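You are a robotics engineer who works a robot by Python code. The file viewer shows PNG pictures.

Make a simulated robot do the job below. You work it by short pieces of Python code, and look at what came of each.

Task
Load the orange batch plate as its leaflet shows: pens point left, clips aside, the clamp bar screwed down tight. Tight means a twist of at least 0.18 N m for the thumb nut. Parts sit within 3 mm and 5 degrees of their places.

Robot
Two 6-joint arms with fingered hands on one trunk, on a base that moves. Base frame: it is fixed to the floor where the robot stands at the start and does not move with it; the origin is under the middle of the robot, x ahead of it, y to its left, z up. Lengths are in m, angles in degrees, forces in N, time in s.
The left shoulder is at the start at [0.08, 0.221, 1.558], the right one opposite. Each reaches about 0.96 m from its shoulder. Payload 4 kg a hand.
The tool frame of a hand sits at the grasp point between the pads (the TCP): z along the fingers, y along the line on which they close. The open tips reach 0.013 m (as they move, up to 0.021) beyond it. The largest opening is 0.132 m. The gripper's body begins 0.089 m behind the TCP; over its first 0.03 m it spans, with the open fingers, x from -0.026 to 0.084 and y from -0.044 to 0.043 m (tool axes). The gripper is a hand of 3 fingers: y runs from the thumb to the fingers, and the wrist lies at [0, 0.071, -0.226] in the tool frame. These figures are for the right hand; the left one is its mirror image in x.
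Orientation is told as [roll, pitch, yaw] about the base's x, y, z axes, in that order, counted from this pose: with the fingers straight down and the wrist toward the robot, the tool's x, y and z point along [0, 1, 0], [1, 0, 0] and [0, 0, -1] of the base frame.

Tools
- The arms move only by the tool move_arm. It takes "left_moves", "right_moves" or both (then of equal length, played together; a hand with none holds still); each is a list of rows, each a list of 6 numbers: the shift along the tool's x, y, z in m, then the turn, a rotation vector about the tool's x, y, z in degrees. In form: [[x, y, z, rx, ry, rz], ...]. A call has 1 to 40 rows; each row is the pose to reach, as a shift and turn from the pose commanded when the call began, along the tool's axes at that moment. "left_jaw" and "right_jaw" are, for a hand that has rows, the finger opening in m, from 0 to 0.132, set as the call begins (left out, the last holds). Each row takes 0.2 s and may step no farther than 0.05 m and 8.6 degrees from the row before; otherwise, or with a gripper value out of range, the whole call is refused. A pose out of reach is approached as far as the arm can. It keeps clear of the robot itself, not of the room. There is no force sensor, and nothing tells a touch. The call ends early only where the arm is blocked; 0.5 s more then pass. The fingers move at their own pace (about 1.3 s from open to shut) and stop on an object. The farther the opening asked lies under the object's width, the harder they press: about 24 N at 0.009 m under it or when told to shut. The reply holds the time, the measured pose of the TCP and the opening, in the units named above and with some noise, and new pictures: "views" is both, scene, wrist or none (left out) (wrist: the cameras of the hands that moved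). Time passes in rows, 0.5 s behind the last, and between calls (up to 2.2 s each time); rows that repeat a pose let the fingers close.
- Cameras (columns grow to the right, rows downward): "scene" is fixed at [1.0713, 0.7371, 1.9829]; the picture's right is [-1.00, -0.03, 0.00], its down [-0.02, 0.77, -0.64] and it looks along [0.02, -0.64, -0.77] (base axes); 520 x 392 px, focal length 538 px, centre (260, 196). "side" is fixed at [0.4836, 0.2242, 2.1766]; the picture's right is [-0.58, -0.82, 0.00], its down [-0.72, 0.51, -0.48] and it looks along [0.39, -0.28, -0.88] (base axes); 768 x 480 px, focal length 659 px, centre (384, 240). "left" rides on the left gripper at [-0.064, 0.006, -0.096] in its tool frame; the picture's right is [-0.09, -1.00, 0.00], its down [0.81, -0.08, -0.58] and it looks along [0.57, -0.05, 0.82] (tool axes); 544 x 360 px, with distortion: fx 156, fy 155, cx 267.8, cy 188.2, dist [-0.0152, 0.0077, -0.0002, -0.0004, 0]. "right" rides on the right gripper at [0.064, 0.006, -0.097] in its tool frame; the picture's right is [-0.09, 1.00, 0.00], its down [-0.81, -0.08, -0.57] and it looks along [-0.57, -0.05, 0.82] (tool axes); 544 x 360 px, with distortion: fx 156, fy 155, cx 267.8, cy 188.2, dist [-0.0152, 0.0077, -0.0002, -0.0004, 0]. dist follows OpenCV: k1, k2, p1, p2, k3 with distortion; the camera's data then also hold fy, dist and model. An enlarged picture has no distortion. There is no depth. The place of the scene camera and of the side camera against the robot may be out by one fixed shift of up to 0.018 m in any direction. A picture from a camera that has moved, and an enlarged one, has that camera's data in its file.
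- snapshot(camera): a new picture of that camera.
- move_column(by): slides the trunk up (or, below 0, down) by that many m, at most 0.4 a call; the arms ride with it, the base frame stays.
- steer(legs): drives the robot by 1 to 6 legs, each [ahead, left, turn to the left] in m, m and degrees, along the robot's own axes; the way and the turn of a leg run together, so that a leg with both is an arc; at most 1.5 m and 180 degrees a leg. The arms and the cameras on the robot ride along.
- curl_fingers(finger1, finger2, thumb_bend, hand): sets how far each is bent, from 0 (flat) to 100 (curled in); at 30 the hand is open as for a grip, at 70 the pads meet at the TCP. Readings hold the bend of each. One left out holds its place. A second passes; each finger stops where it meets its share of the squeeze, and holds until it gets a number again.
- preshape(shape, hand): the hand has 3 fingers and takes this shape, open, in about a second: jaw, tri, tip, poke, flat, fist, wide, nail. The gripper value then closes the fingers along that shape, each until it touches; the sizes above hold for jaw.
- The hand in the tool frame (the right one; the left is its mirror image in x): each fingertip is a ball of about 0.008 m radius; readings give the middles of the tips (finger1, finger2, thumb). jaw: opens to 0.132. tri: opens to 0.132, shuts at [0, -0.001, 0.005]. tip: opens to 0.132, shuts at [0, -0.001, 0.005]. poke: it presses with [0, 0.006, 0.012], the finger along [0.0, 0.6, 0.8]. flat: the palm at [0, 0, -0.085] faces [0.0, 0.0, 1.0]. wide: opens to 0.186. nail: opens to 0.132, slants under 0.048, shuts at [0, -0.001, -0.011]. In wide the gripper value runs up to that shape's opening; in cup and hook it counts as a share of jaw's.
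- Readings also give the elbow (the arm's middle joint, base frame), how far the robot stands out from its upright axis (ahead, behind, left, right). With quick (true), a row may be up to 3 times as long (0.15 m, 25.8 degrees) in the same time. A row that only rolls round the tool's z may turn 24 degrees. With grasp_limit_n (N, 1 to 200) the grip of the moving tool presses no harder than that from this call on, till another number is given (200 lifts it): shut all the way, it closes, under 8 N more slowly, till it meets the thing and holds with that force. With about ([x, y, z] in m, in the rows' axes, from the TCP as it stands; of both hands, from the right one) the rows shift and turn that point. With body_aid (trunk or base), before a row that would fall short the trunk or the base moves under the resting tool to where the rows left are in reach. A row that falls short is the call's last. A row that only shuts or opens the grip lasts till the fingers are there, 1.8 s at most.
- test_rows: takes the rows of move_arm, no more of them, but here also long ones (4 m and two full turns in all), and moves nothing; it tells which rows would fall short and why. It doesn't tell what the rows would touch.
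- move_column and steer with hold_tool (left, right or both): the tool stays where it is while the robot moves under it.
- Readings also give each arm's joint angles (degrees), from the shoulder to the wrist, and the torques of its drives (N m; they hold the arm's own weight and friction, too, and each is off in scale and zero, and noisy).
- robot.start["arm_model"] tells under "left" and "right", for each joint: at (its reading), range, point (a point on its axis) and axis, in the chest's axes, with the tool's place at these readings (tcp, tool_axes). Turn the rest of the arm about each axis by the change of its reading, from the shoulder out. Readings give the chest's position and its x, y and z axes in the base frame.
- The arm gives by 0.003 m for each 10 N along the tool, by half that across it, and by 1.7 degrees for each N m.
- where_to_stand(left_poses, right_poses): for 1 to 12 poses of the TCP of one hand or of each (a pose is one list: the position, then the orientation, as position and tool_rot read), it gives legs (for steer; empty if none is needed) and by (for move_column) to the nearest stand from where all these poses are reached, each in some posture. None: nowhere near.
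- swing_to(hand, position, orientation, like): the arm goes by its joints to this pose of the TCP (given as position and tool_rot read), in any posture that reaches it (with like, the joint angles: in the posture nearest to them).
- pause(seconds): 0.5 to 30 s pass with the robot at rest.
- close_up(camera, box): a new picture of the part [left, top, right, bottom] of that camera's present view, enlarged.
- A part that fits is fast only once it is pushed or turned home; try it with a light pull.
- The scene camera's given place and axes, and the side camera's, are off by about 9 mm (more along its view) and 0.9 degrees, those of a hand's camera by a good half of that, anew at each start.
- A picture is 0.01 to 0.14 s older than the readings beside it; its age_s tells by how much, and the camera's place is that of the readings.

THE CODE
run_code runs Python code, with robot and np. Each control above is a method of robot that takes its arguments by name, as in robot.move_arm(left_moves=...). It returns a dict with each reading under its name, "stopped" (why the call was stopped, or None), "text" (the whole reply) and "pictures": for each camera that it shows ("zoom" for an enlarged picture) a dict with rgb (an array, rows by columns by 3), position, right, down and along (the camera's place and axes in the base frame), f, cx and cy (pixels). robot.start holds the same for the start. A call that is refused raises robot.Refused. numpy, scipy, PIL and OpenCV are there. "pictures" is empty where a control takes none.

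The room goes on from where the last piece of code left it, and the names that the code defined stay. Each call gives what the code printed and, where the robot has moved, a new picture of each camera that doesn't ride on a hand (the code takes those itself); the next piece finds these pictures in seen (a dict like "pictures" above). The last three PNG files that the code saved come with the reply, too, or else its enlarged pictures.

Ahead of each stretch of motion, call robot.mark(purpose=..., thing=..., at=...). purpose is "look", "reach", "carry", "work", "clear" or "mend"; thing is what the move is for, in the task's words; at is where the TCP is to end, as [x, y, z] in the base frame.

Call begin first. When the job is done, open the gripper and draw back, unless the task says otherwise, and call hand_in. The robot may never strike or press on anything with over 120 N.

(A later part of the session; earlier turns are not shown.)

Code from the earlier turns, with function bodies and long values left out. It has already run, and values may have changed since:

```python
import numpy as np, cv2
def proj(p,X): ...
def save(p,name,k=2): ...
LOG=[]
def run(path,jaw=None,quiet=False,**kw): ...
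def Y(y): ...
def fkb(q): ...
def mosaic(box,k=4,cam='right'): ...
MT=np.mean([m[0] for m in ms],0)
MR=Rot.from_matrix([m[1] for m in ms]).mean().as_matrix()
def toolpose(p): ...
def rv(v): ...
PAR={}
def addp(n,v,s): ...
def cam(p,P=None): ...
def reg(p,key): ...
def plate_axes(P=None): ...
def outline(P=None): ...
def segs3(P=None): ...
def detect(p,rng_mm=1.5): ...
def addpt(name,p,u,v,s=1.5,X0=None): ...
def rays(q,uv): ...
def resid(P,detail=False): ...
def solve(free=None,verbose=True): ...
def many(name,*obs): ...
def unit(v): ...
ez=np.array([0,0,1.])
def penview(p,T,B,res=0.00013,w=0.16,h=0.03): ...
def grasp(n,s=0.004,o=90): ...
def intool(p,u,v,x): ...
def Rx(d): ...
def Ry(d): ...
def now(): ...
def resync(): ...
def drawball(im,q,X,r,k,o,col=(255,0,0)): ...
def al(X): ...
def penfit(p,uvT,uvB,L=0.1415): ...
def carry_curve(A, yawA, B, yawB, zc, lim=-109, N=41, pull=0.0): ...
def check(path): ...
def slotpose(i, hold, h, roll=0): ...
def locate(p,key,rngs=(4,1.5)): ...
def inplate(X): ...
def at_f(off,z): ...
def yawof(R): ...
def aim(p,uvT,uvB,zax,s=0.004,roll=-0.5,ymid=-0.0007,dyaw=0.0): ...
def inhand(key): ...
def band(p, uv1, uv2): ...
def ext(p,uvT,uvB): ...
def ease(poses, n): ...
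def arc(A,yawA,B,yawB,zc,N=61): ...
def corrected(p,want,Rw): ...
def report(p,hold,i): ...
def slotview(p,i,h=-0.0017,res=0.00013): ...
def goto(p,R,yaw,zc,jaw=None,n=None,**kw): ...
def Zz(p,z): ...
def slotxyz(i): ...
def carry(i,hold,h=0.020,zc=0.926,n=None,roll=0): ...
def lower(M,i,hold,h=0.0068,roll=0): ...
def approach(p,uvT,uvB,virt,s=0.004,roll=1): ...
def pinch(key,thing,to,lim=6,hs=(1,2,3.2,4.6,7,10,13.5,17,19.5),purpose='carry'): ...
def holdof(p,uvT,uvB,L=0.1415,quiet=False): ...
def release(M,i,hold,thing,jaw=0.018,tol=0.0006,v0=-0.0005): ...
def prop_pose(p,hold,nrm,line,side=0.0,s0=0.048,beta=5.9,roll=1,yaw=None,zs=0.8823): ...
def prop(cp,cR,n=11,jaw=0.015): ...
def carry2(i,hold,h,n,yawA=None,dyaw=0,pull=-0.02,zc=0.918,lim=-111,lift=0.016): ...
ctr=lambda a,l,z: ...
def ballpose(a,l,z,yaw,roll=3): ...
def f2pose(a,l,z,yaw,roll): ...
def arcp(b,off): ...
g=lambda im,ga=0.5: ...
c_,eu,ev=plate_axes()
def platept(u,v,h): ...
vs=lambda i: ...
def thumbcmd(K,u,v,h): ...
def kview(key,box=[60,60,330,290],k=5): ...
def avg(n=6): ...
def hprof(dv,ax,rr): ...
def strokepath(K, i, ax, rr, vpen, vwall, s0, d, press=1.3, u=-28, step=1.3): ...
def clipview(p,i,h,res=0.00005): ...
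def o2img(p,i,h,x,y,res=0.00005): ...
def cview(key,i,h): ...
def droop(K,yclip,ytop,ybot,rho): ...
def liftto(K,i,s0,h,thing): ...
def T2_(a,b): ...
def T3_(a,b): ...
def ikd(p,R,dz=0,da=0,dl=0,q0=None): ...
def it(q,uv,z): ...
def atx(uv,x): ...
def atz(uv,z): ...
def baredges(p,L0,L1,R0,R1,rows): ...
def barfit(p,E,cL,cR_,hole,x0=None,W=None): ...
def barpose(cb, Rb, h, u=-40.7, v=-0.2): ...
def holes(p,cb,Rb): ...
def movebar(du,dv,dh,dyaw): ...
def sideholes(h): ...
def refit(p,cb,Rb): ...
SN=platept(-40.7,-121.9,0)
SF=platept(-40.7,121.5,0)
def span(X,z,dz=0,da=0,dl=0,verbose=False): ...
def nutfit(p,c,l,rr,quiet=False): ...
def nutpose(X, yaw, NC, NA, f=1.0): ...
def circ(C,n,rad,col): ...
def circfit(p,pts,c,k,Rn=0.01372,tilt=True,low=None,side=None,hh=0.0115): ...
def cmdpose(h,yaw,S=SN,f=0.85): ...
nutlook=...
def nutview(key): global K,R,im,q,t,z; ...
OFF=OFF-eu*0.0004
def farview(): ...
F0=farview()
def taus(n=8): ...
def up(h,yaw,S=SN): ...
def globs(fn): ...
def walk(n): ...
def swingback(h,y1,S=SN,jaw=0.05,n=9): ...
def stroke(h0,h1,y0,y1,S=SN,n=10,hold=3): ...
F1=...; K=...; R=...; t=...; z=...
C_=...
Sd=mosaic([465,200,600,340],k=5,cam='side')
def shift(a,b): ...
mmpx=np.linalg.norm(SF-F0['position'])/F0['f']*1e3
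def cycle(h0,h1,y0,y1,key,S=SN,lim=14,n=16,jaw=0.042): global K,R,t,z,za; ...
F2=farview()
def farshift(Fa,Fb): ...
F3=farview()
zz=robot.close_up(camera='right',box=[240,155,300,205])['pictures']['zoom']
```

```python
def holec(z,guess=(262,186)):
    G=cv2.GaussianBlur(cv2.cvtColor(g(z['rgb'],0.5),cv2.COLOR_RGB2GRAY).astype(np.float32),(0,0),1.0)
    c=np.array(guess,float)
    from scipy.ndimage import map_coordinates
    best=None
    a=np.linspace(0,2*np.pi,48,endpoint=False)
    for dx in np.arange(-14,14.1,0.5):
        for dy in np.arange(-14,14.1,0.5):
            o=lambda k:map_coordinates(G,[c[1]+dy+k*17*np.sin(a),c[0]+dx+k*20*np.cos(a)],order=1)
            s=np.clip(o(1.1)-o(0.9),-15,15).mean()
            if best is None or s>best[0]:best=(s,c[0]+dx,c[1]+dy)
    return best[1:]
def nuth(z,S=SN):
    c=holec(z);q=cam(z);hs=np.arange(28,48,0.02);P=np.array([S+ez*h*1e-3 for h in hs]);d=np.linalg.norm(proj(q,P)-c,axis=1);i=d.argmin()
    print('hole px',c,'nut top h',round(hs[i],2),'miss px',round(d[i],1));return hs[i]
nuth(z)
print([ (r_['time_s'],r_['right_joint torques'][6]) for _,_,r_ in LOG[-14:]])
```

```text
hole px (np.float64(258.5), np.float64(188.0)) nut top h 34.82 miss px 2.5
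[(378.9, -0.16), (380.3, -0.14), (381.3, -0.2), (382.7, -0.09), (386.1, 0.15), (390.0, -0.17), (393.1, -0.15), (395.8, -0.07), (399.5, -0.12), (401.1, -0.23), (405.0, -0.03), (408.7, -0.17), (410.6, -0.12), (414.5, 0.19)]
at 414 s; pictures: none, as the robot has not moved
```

```python
SV=[]
def cycle(h0,h1,y0,y1,key,S=SN,lim=14,n=16,jaw=0.042,sbox=[497,297,537,327]):
    global K,z,t,R,za
    r=run(swingback(h0,y0,S),jaw=jaw,quick=True,quiet=True)
    if r['stopped']:return r
    SV.append(robot.close_up(camera='side',box=sbox)['pictures']['zoom'])
    r=run([up(h0,y0,S)]*2,jaw=0.0,grasp_limit_n=lim)
    za=robot.close_up(camera='right',box=[222,140,322,220])['pictures']['zoom']
    if r['stopped'] or abs(r['right_grip_width']-0.02)>0.005:return r
    r=run(stroke(h0,h1,y0,y1,S,n=n,hold=0))
    K,z,t,R=nutlook(key);save(g(np.hstack([za['rgb'][40:290,140:380],z['rgb'][40:290,140:380]]),0.5),'b.png',2.5)
    return r
r=cycle(33.0,32.7,-139,-266,'nK');nuth(z)
F4=farview();farshift(F3,F4);save(g(SV[-1]['rgb'],0.6),'a.png',1.3)
zz=robot.close_up(camera='right',box=[240,155,300,205])['pictures']['zoom'];save(g(zz['rgb'],0.45),'c.png',1.5)
```

```text
t 420.3 stop None pos [0.7377, -0.2997, 0.9174] rot [0.2, -0.1, -139.3] w 0.0212 
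  q [56.3, 18.7, 0.0, 63.4, 25.6, -113.1, 41.2] tau [-0.68, 14.18, -0.34, 7.62, 0.66, -0.83, -0.15] chest [0.8815, 0.3461, 1.5721] 
  tips [[0.0123, 0.0151, 0.0053], [-0.012, 0.015, 0.0045], [-0.0002, -0.0208, 0.002]] [66.0, 66.0, 62.0]
  err mm [-0.2768  0.1822  0.5267] deg [-0.2167 -0.0552 -0.2998]
t 424.2 stop None pos [0.7366, -0.3, 0.9167] rot [-0.1, 0.3, 93.9] w 0.02 
  q [52.4, -1.8, 0.0, 89.1, 10.2, -48.0, 164.5] tau [-0.84, 10.66, -0.27, 9.52, 0.31, 0.82, -0.07] chest [0.8818, 0.3472, 1.5727] 
  tips [[0.0123, 0.0151, 0.0053], [-0.0117, 0.0137, 0.0046], [-0.0005, -0.0203, 0.003]] [66.0, 66.0, 62.0]
  err mm [-1.3768 -0.1178  0.1267] deg [-0.2924 -0.1204 -0.0997]
nK edges 49 rms px 0.2 corr [-0.64 -1.54  0.56 -1.3   0.03  4.46]
tool in plate [ -41.2 -121.8   34.1] [-0.1  0.4 94.1]
hole px (np.float64(253.5), np.float64(180.5)) nut top h 34.3 miss px 2.6
{'stud': array([-0.,  0.]), 'barend': array([ 0., -0.]), 'slot': array([ 0.01, -0.  ])}
at 424 s; pictures: scene, side, b.png, a.png, c.png
```

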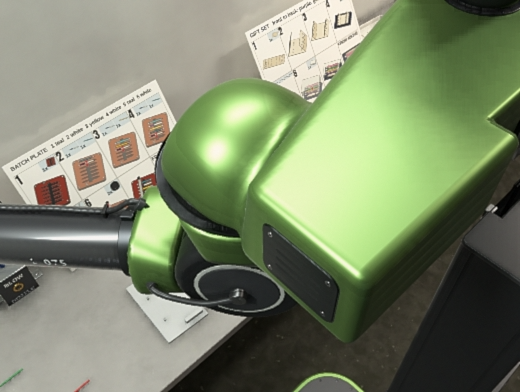

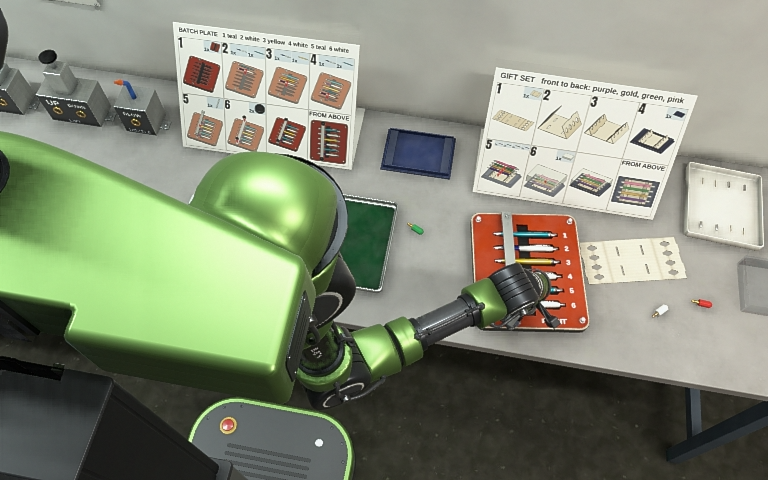

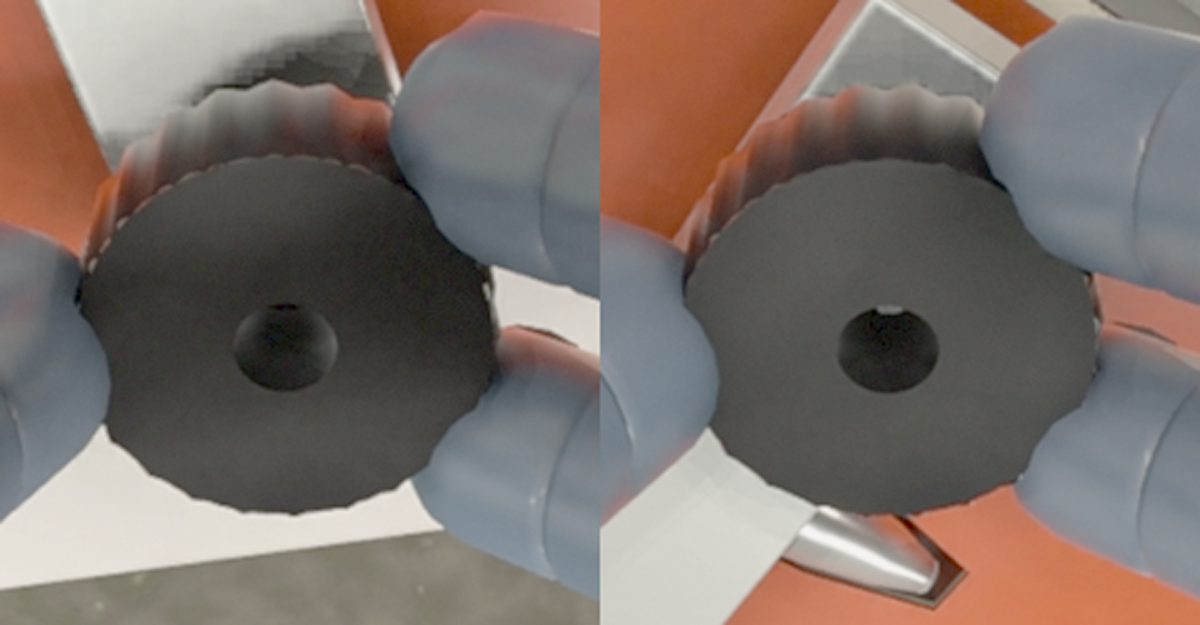

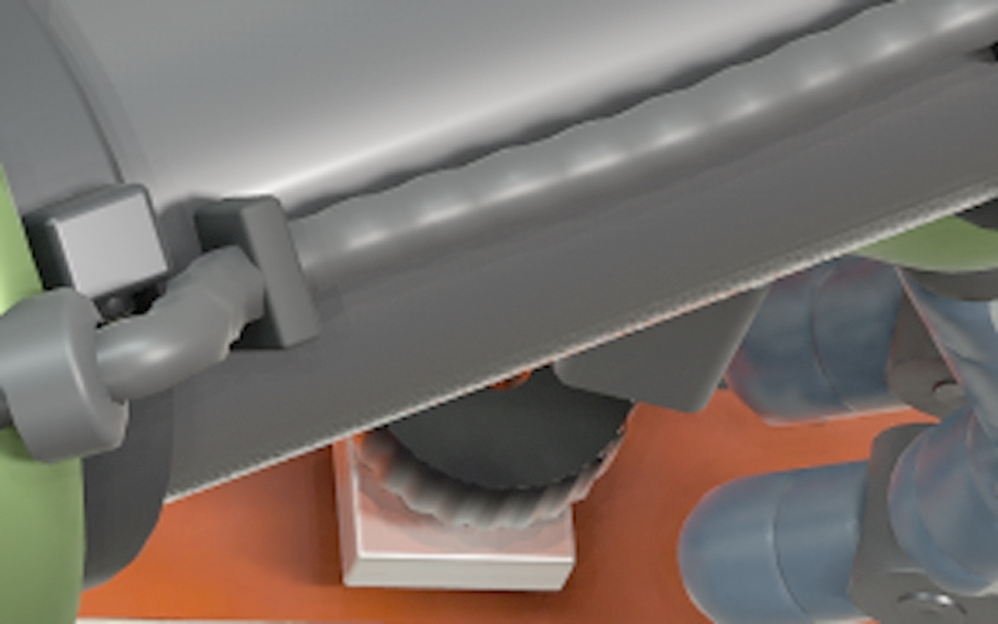

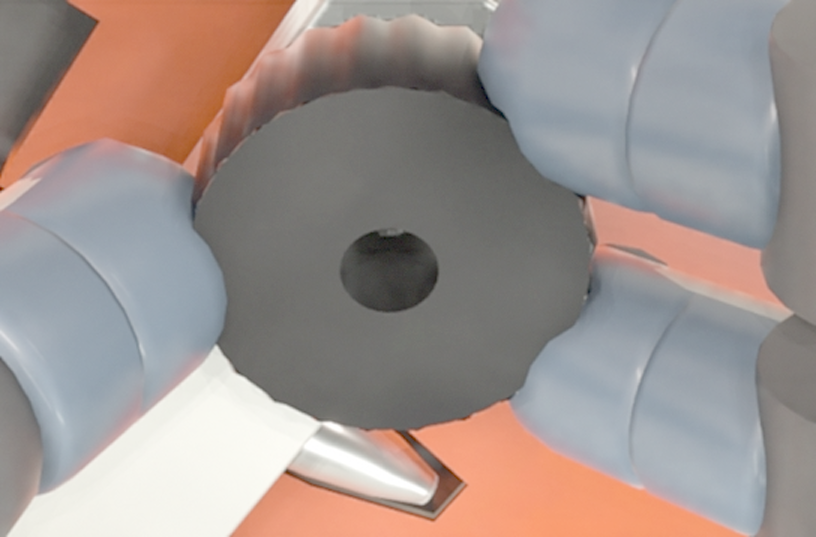

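```python
def step(h0,h1,key,**kw):
    global F4
    r=cycle(h0,h1,-139,-266,key,**kw);nuth(z)
    F5=farview();farshift(F4,F5);F4=F5;save(g(np.hstack([s_['rgb'][250:480,230:530] for s_ in SV[-2:]]),0.6),'a.png',2)
    zz=robot.close_up(camera='right',box=[240,155,300,205])['pictures']['zoom'];save(g(zz['rgb'],0.45),'c.png',1.5)
step(32.6,32.2,'nL')
```

```text
t 429.7 stop None pos [0.7376, -0.2998, 0.9164] rot [-0.2, 0.0, -139.0] w 0.0198 
  q [56.1, 19.0, 0.0, 62.7, 25.3, -113.1, 41.2] tau [-0.25, 17.1, -0.25, 8.91, 0.46, -0.32, -0.13] chest [0.8822, 0.3463, 1.5729] 
  tips [[0.012, 0.0169, 0.0057], [-0.0122, 0.0167, 0.005], [-0.0002, -0.0191, 0.0038]] [65.0, 66.0, 63.0]
  err mm [-0.3768  0.0822 -0.0733] deg [0.1509 0.1312 0.    ]
t 433.6 stop None pos [0.7369, -0.302, 0.9168] rot [0.1, -0.1, 94.1] w 0.0198 
  q [52.4, -1.5, 0.0, 88.8, 10.1, -48.2, 164.3] tau [-0.65, 9.9, -0.08, 9.29, 0.21, 0.05, -0.06] chest [0.8822, 0.3463, 1.5729] 
  tips [[0.0122, 0.0147, 0.0054], [-0.0125, 0.0147, 0.0052], [-0.0002, -0.0187, 0.0026]] [66.0, 66.0, 63.0]
  err mm [-1.0768 -2.1178  0.7267] deg [0.0927 0.1068 0.1001]
nL edges 49 rms px 0.2 corr [ 0.59 -0.63 -0.26 -1.73  0.02  3.58]
tool in plate [ -40.4 -121.3   33. ] [ 0.  -0.  94.2]
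hole px (np.float64(260.0), np.float64(183.5)) nut top h 34.04 miss px 2.1
{'stud': array([0.03, 0.16]), 'barend': array([-0.01,  0.14]), 'slot': array([0.04, 0.08])}
at 434 s; pictures: scene, side, b.png, a.png, c.png
```

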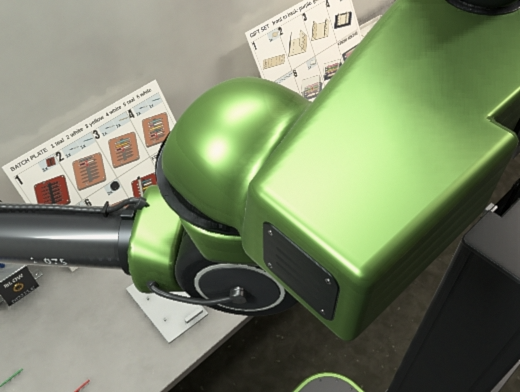

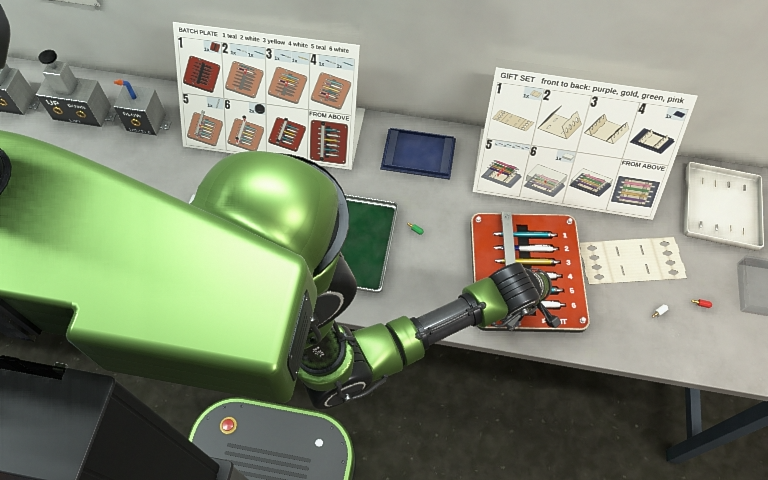

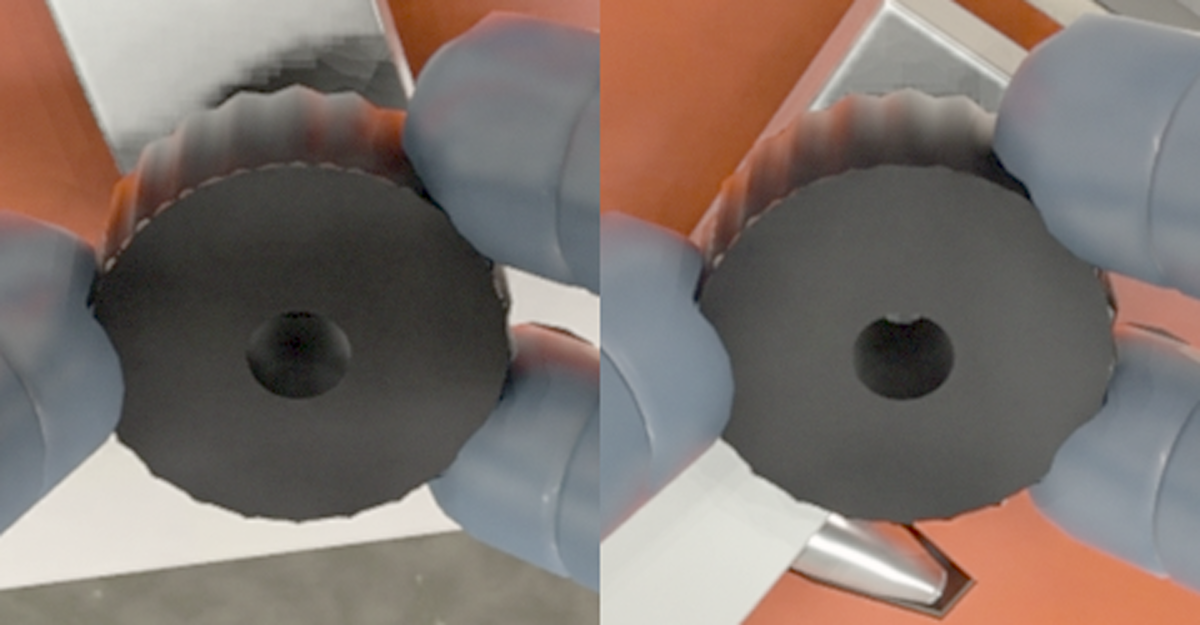

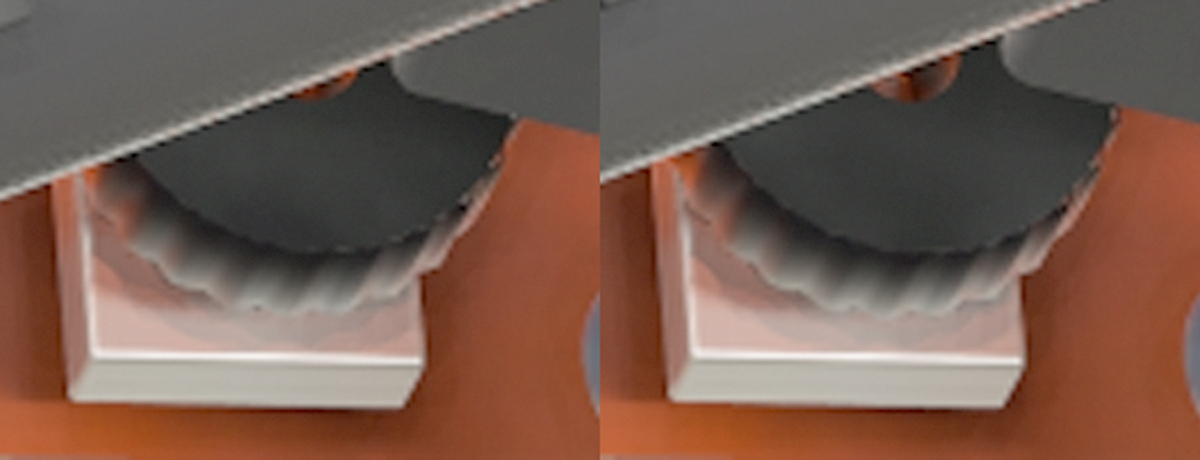

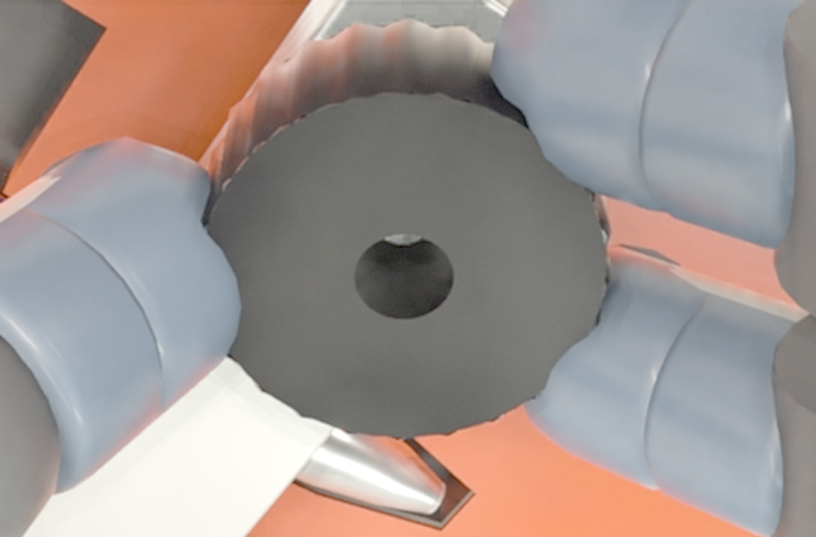

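```python
step(32.3,31.9,'nM')
```

```text
t 439.3 stop None pos [0.7365, -0.3009, 0.9157] rot [-0.1, 0.1, -139.3] w 0.0199 
  q [56.3, 19.4, 0.0, 61.9, 25.4, -112.8, 40.9] tau [0.23, 15.62, -0.28, 8.18, 0.38, -0.61, -0.13] chest [0.8822, 0.3462, 1.5729] 
  tips [[0.012, 0.0139, 0.0057], [-0.0116, 0.0137, 0.0057], [0.0001, -0.0194, 0.0043]] [67.0, 66.0, 62.0]
  err mm [-1.4768 -1.0178 -0.4733] deg [ 0.1411 -0.0102 -0.2999]
t 443.1 stop None pos [0.7375, -0.299, 0.9155] rot [-0.5, -0.1, 94.0] w 0.02 
  q [52.5, -1.6, 0.0, 88.8, 10.6, -48.3, 164.2] tau [-0.84, 12.68, -0.1, 11.16, 0.33, 1.17, -0.03] chest [0.8822, 0.3467, 1.5729] 
  tips [[0.012, 0.0139, 0.0057], [-0.0116, 0.0137, 0.0057], [0.0001, -0.0194, 0.0043]] [67.0, 66.0, 62.0]
  err mm [-0.4768  0.8822 -0.2733] deg [ 0.1346 -0.4918 -0.0004]
nM edges 47 rms px 0.2 corr [-0.18 -2.13 -0.72 -2.73  0.22  4.91]
tool in plate [ -41.1 -122.4   32.7] [-0.3 -0.1 94.4]
hole px (np.float64(252.0), np.float64(186.5)) nut top h 33.86 miss px 2.8
{'stud': array([ 0.05, -0.62]), 'barend': array([ 0.1 , -0.65]), 'slot': array([ 0.01, -0.48])}
at 443 s; pictures: scene, side, b.png, a.png, c.png
```

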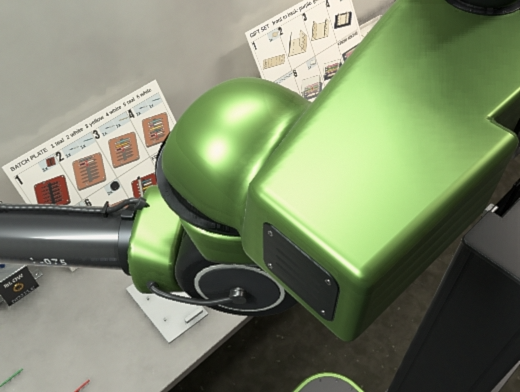

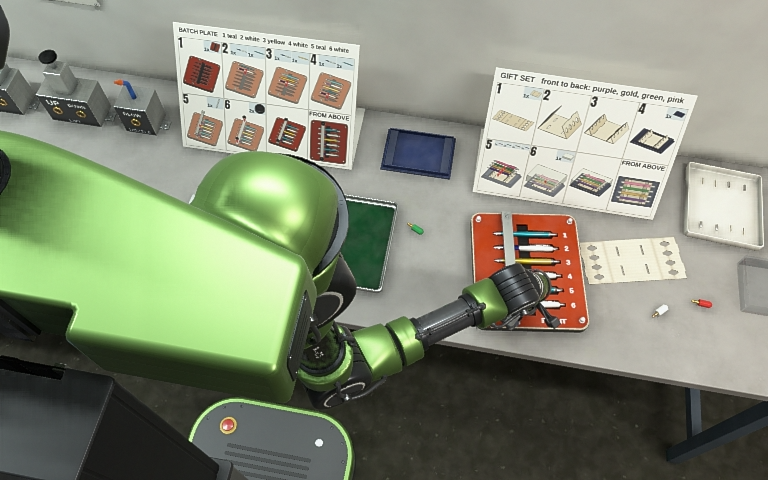

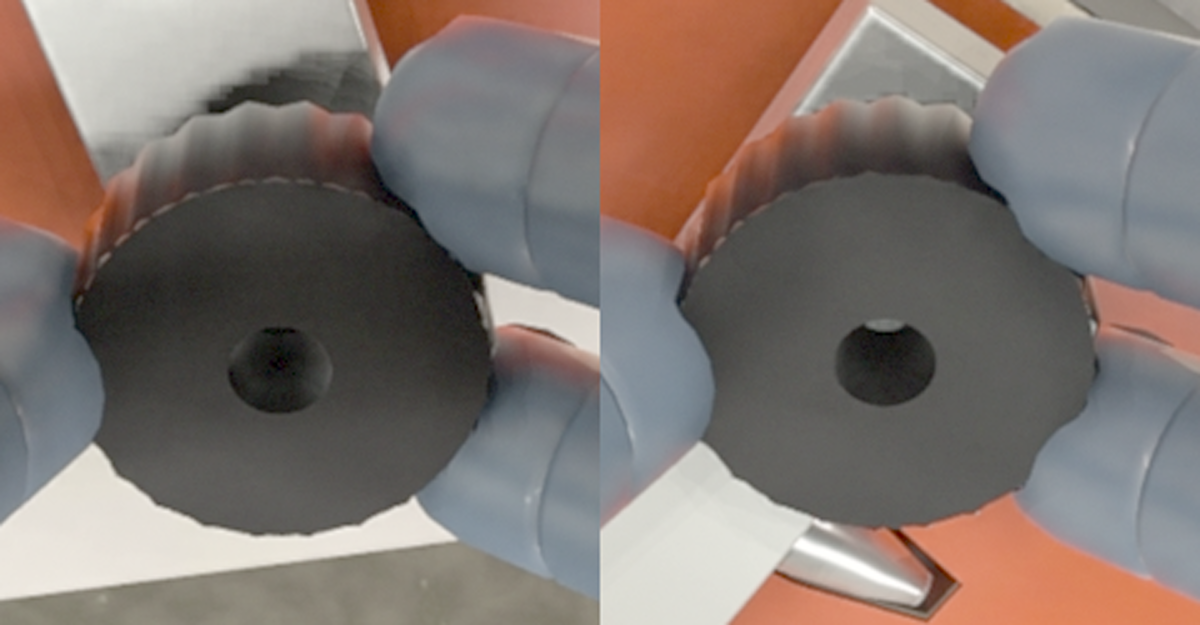

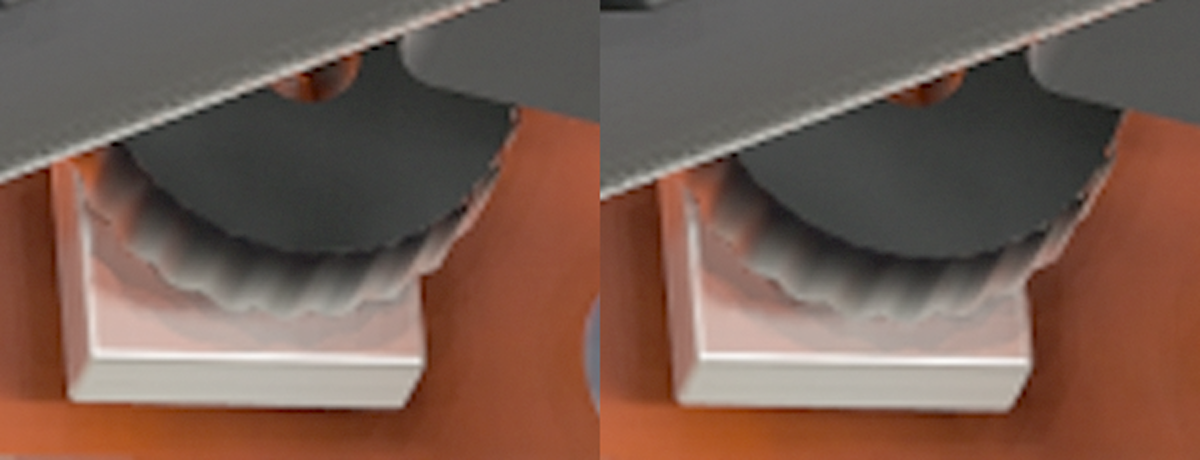

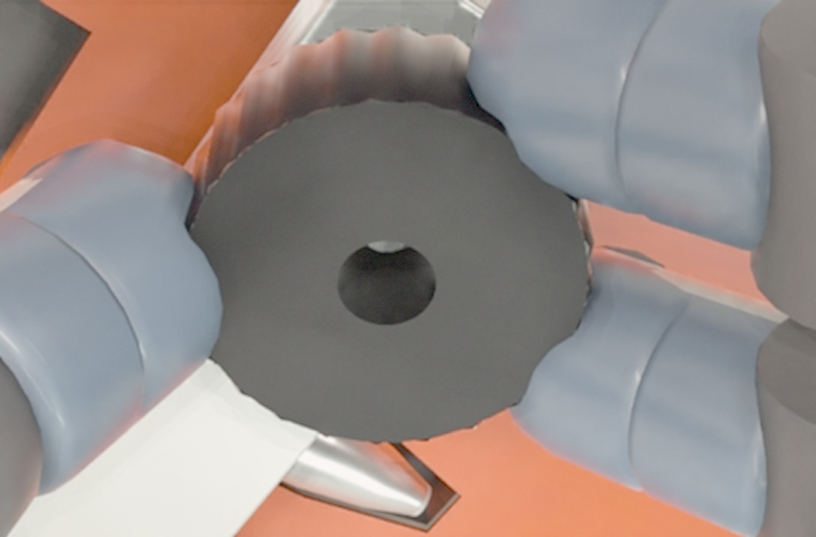

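```python
from scipy.ndimage import map_coordinates
def flutes(z,dz=None,show=False):
    # unwrap the nut's top face in tool axes; returns the phase of the flutes
    zz=dict(z);tt,Rt=toolpose(zz);m=PAR['mount'];c=MT+m[:3];Rc=rv(m[3:])@MR
    q=dict(zz);q.update(position=c,right=Rc[:,0],down=Rc[:,1],along=Rc[:,2])
    hc=holec(z);d=rays(q,hc)[0];zt=-0.001 if dz is None else dz;C=c+d*(zt-c[2])/d[2]
    a=np.radians(np.arange(-180,180,0.25));G=g(z['rgb'],0.5).astype(np.float32);out=[]
    for dd,rs in ((0,np.arange(12,15.5,0.05)),(0.0112,np.arange(12,15.5,0.05))):
        P=C+np.array([0,0,dd])+1e-3*rs[:,None,None]*np.stack([np.cos(a),np.sin(a),0*a],-1)[None]
        uv=proj(q,P.reshape(-1,3)).reshape(len(rs),len(a),2).astype(np.float32)
        out.append(cv2.remap(G,uv[...,0],uv[...,1],cv2.INTER_CUBIC).clip(0,255).astype(np.uint8))
    return np.hstack([np.vstack([out[0][:,-240:],out[0][:,:240]]).reshape(2,-1,240,3)[0],out[0][:,:240],out[1][:,480:960]])
U=[flutes(x) for x in (za,z)]
im=np.vstack([U[0],255*np.ones((3,960,3),np.uint8),U[1]]);im=cv2.resize(im,None,fx=1.3,fy=3,interpolation=cv2.INTER_CUBIC)
for k in range(0,17):cv2.line(im,(int(k*78),205),(int(k*78),222),(0,255,0),1)
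save(im,'a.png',1)
```

```text
at 443 s; pictures: a.png
```

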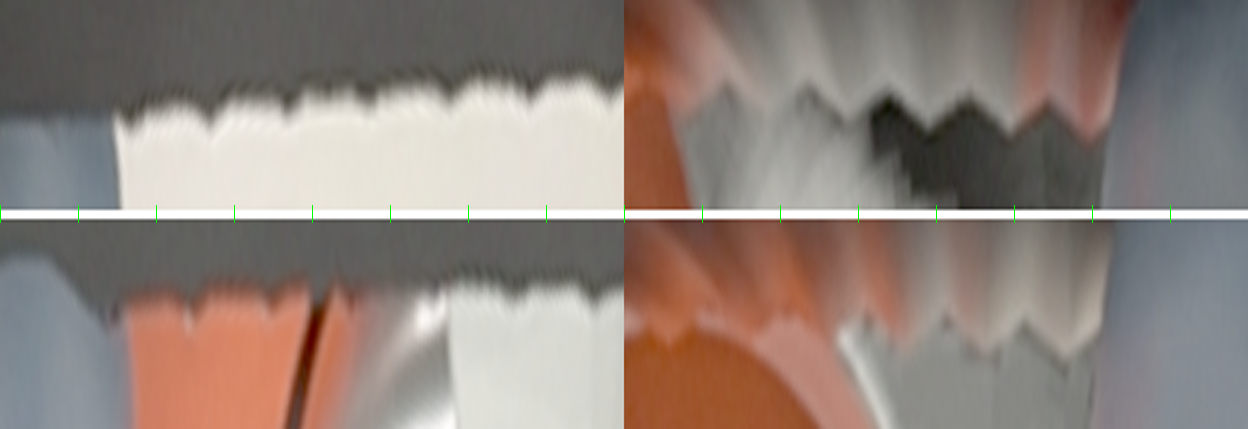

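```python
def toolcam(z):
    m=PAR['mount'];c=MT+m[:3];Rc=rv(m[3:])@MR;q=dict(z);q.update(position=c,right=Rc[:,0],down=Rc[:,1],along=Rc[:,2]);return q
def nutC(z,zt=-0.001):
    q=toolcam(z);d=rays(q,holec(z))[0];c=q['position'];return c+d*(zt-c[2])/d[2]
def phase(z):
    # flute phase (deg, mod 15) from the lower rim of the head, near side
    q=toolcam(z);C=nutC(z);a=np.radians(np.arange(-35,25,0.25));rs=np.arange(12.9,14.2,0.05);G=g(z['rgb'],0.5).astype(np.float32)
    P=C+np.array([0,0,0.0112])+1e-3*rs[:,None,None]*np.stack([np.cos(a),np.sin(a),0*a],-1)[None]
    return C
def unwrap(zs,name='a.png'):
    U=[flutes(x) for x in zs];L=[]
    for u in U:L+=[u,255*np.ones((2,960,3),np.uint8)]
    im=cv2.resize(np.vstack(L),None,fx=1.3,fy=2,interpolation=cv2.INTER_CUBIC)
    for j in range(len(U)):
        for k in range(0,17):cv2.line(im,(int(k*78),144*j+132),(int(k*78),144*j+150),(0,255,0),1)
    save(im,name,1)
def zoomn():return robot.close_up(camera='right',box=[222,140,322,220])['pictures']['zoom']
def about(h,y,C,S):
    Rw=Y(y);return (S+ez*h*1e-3+OFF*[1,1,0]-Rw@(C*[1,1,0]),Rw)
def turn(h,y0,y1,C,S,step=7.0):
    n=max(3,int(np.ceil(abs(y1-y0)/step))+1);w=np.ones(n);w[0]=w[-1]=0.55
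    return [about(h,y0+(y1-y0)*s,C,S) for s in np.cumsum(w)/w.sum()]
SN2=SN+eu*0.0003+ev*0.0005
r=run(swingback(32.0,-139,SN2),jaw=0.042,quick=True,quiet=True)
SV.append(robot.close_up(camera='side',box=[497,297,537,327])['pictures']['zoom'])
r=run([up(32,-139,SN2)]*2,jaw=0.0,grasp_limit_n=24)
ZZ=[zoomn()];Cn=nutC(ZZ[0]);print('nut in tool',Cn*1e3)
r=run(turn(32,-139,-179,Cn,SN2));ZZ.append(zoomn());print('nut in tool',nutC(ZZ[-1])*1e3)
unwrap(ZZ);save(g(np.hstack([x['rgb'][40:290,140:380] for x in ZZ]),0.5),'b.png',2.5)
F5=farview();farshift(F4,F5);F4=F5;save(g(np.hstack([s_['rgb'][250:480,230:530] for s_ in SV[-2:]]),0.6),'c.png',2)
```

```text
t 448.9 stop None pos [0.7383, -0.3016, 0.9154] rot [0.2, 0.1, -139.0] w 0.0205 
  q [56.2, 19.2, 0.0, 62.1, 25.5, -112.7, 40.9] tau [-0.86, 15.47, -0.36, 8.26, 0.71, -0.6, -0.22] chest [0.882, 0.3462, 1.5729] 
  tips [[0.0122, 0.0132, 0.0053], [-0.0128, 0.0138, 0.0052], [0.0001, -0.02, 0.0028]] [68.0, 67.0, 62.0]
  err mm [ 0.0914 -1.1828 -0.4733] deg [-0.0853 -0.2067 -0.0002]
nut in tool [-0.9185 -1.4832 -1.    ]
t 450.9 stop None pos [0.7374, -0.3017, 0.9161] rot [-0.3, 0.1, -179.1] w 0.0202 
  q [59.5, 12.2, 0.0, 71.9, 38.6, -95.5, 74.4] tau [-0.51, 16.18, -0.37, 9.77, 0.82, 0.24, -0.32] chest [0.8821, 0.3466, 1.5729] 
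  tips [[0.0121, 0.0111, 0.0052], [-0.0128, 0.0138, 0.0052], [0.0001, -0.02, 0.0028]] [68.0, 67.0, 62.0]
  err mm [ 0.6583 -0.3386  0.2267] deg [ 0.3016 -0.095  -0.0997]
nut in tool [-1.1278 -1.3384 -1.    ]
{'stud': array([0.05, 0.04]), 'barend': array([0.03, 0.04]), 'slot': array([ 0.08, -0.02])}
at 451 s; pictures: scene, side, a.png, b.png, c.png
```

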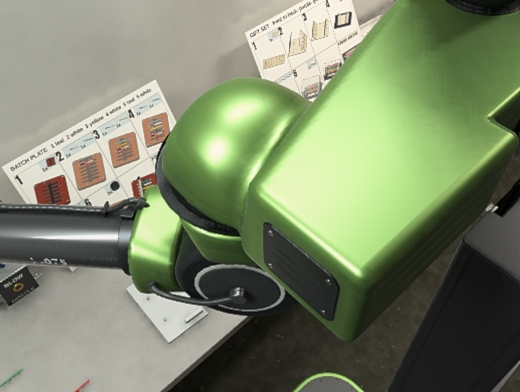

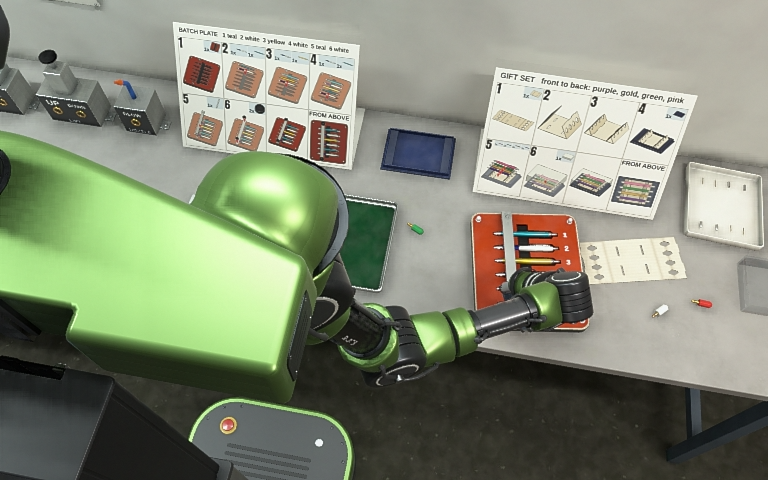

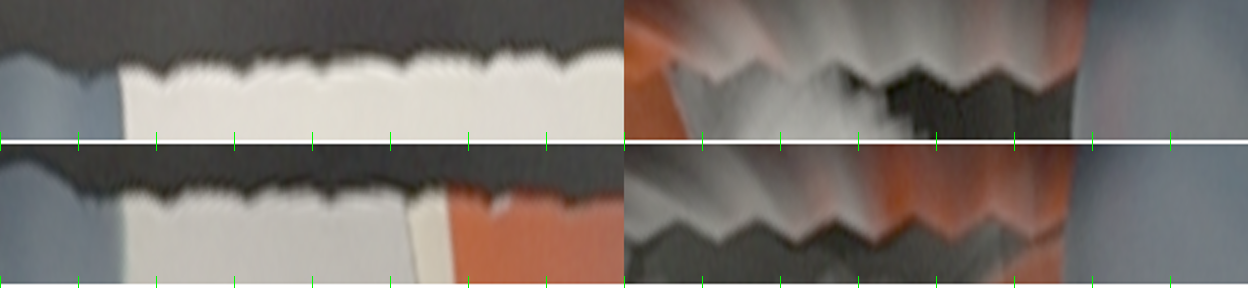

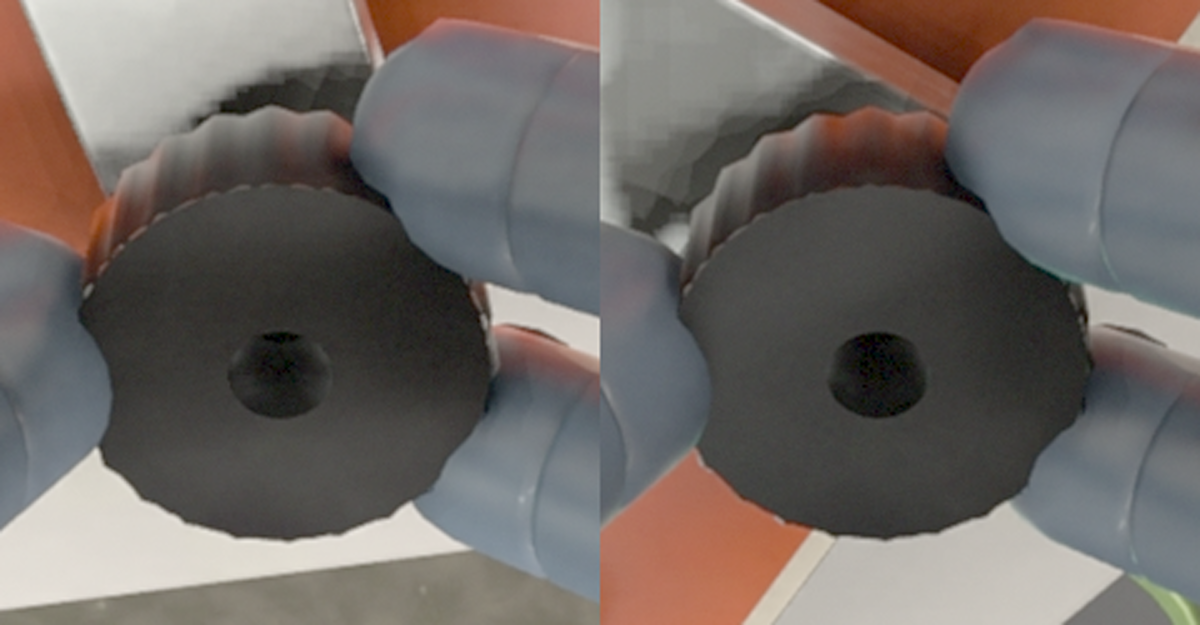

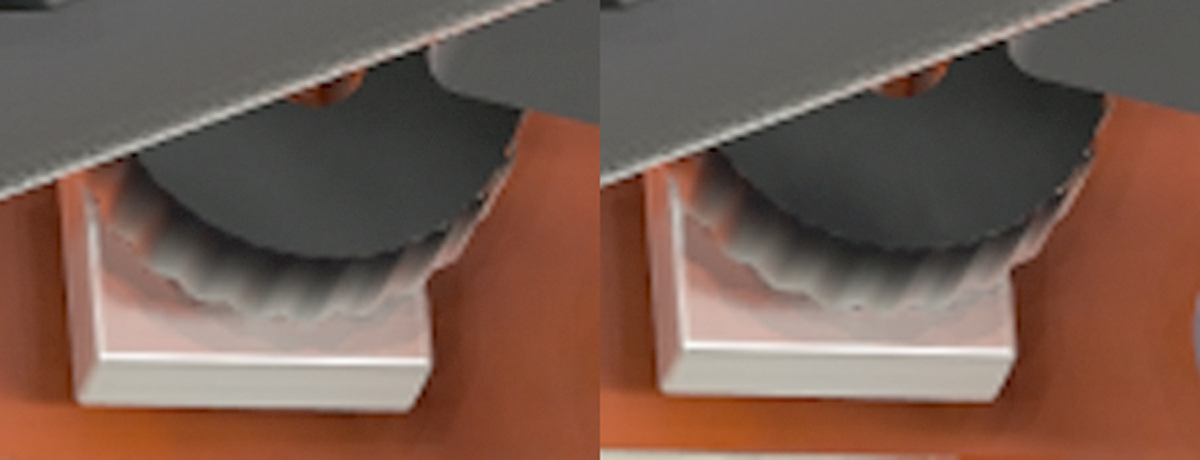

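```python
SN2=SN-eu*0.0002+ev*0.0005
r=run(turn(32,-179,-224,Cn,SN2));ZZ.append(zoomn());print('nut in tool',nutC(ZZ[-1])*1e3)
unwrap(ZZ);save(g(np.hstack([x['rgb'][40:290,140:380] for x in ZZ[-2:]]),0.5),'b.png',2.5)
F5=farview();farshift(F4,F5);F4=F5
```

```text
t 453.9 stop None pos [0.7366, -0.3, 0.9157] rot [-0.1, -0.1, 136.1] w 0.0197 
  q [58.7, 3.2, 0.0, 83.4, 36.8, -68.4, 111.8] tau [0.99, 14.81, -0.15, 11.34, 0.8, 0.47, -0.32] chest [0.8821, 0.3463, 1.5728] 
  tips [[0.0121, 0.0111, 0.0052], [-0.0128, 0.0138, 0.0052], [0.0001, -0.02, 0.0028]] [68.0, 67.0, 62.0]
  err mm [-0.1948 -0.3589 -0.1733] deg [0.1414 0.0026 0.0999]
nut in tool [-1.0231 -1.4108 -1.    ]
{'stud': array([0.02, 0.  ]), 'barend': array([0.01, 0.01]), 'slot': array([ 0.03, -0.02])}
at 454 s; pictures: scene, side, a.png, b.png
```

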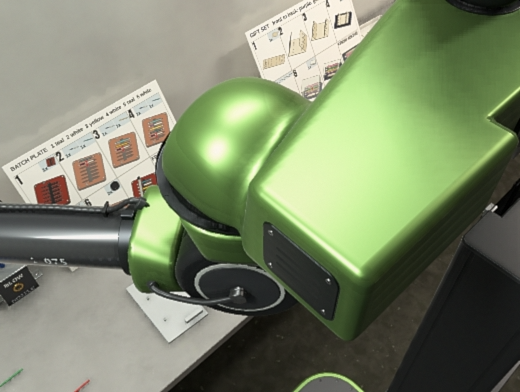

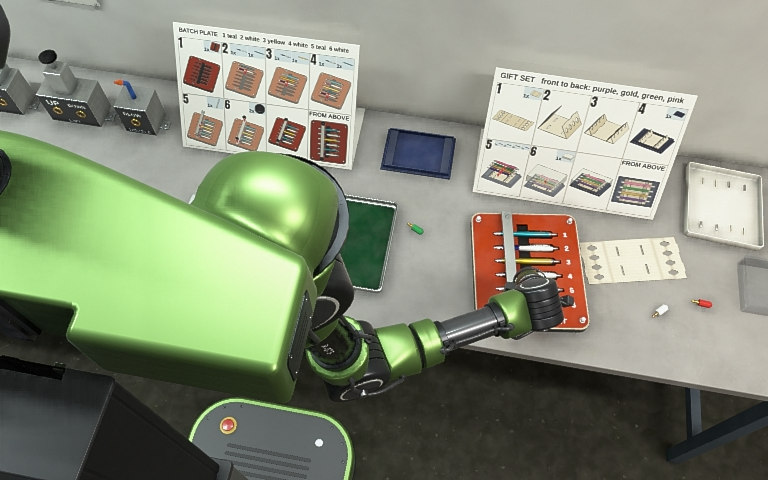

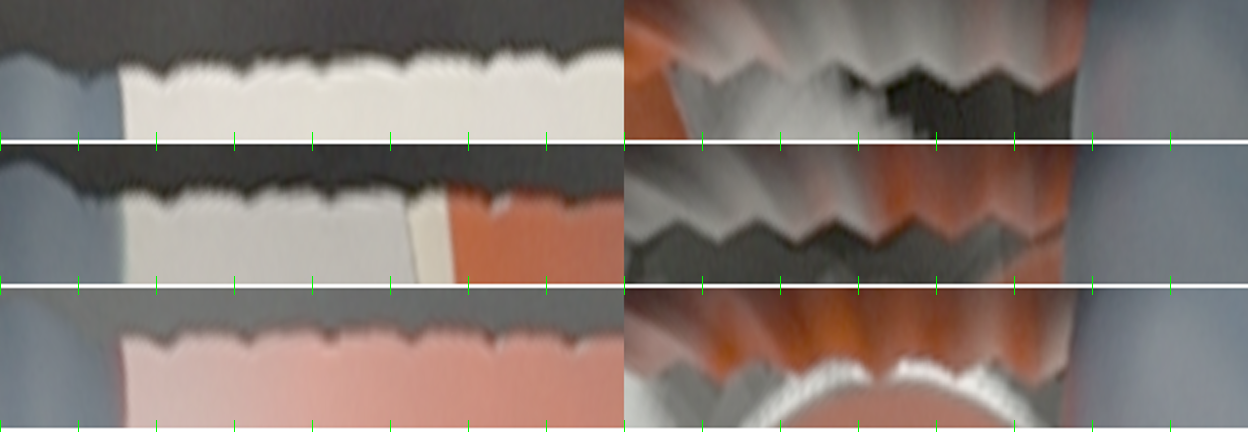

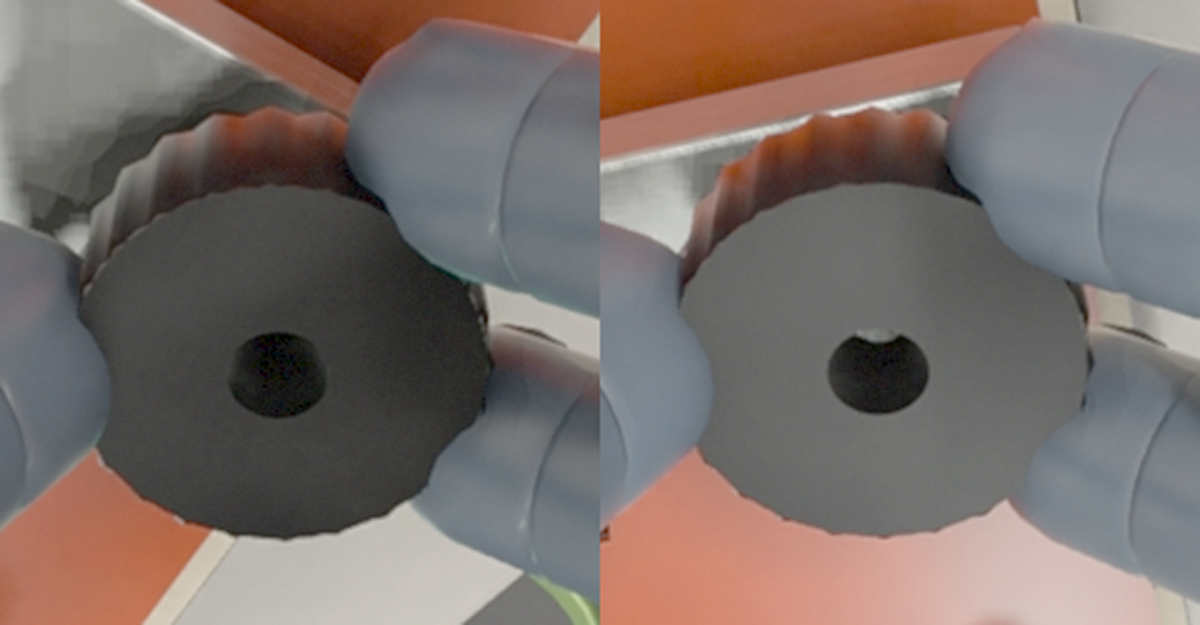

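```python
r=run(turn(31.8,-224,-263,Cn,SN2));ZZ.append(zoomn());print('nut in tool',nutC(ZZ[-1])*1e3)
unwrap(ZZ);save(g(np.hstack([x['rgb'][40:290,140:380] for x in ZZ[-2:]]),0.5),'b.png',2.5)
F5=farview();farshift(F4,F5);F4=F5
K,z,t,R=nutlook('nN');nuth(z)
zz=robot.close_up(camera='right',box=[240,155,300,205])['pictures']['zoom'];save(g(zz['rgb'],0.45),'c.png',1.5)
```

```text
t 455.8 stop None pos [0.7379, -0.3, 0.9154] rot [0.2, -0.2, 97.0] w 0.0198 
  q [52.9, -1.5, 0.0, 88.7, 12.8, -49.0, 159.9] tau [-1.13, 11.79, -0.08, 11.09, 0.62, 0.52, 0.08] chest [0.8819, 0.346, 1.5729] 
  tips [[0.0121, 0.0111, 0.0052], [-0.0128, 0.0138, 0.0052], [0.0001, -0.02, 0.0028]] [68.0, 67.0, 62.0]
  err mm [ 0.4926 -1.3495 -0.2733] deg [0.1741 0.2229 0.0003]
nut in tool [-0.7477 -1.2202 -1.    ]
{'stud': array([ 0.02, -0.02]), 'barend': array([ 0.01, -0.02]), 'slot': array([ 0.01, -0.02])}
nN edges 48 rms px 0.2 corr [-0.24 -0.34  1.57 -1.16  0.87  3.99]
tool in plate [ -41.1 -123.    32.2] [ 0.1 -0.1 97.2]
hole px (np.float64(251.5), np.float64(189.5)) nut top h 33.62 miss px 0.9
at 456 s; pictures: scene, side, a.png, b.png, c.png
```

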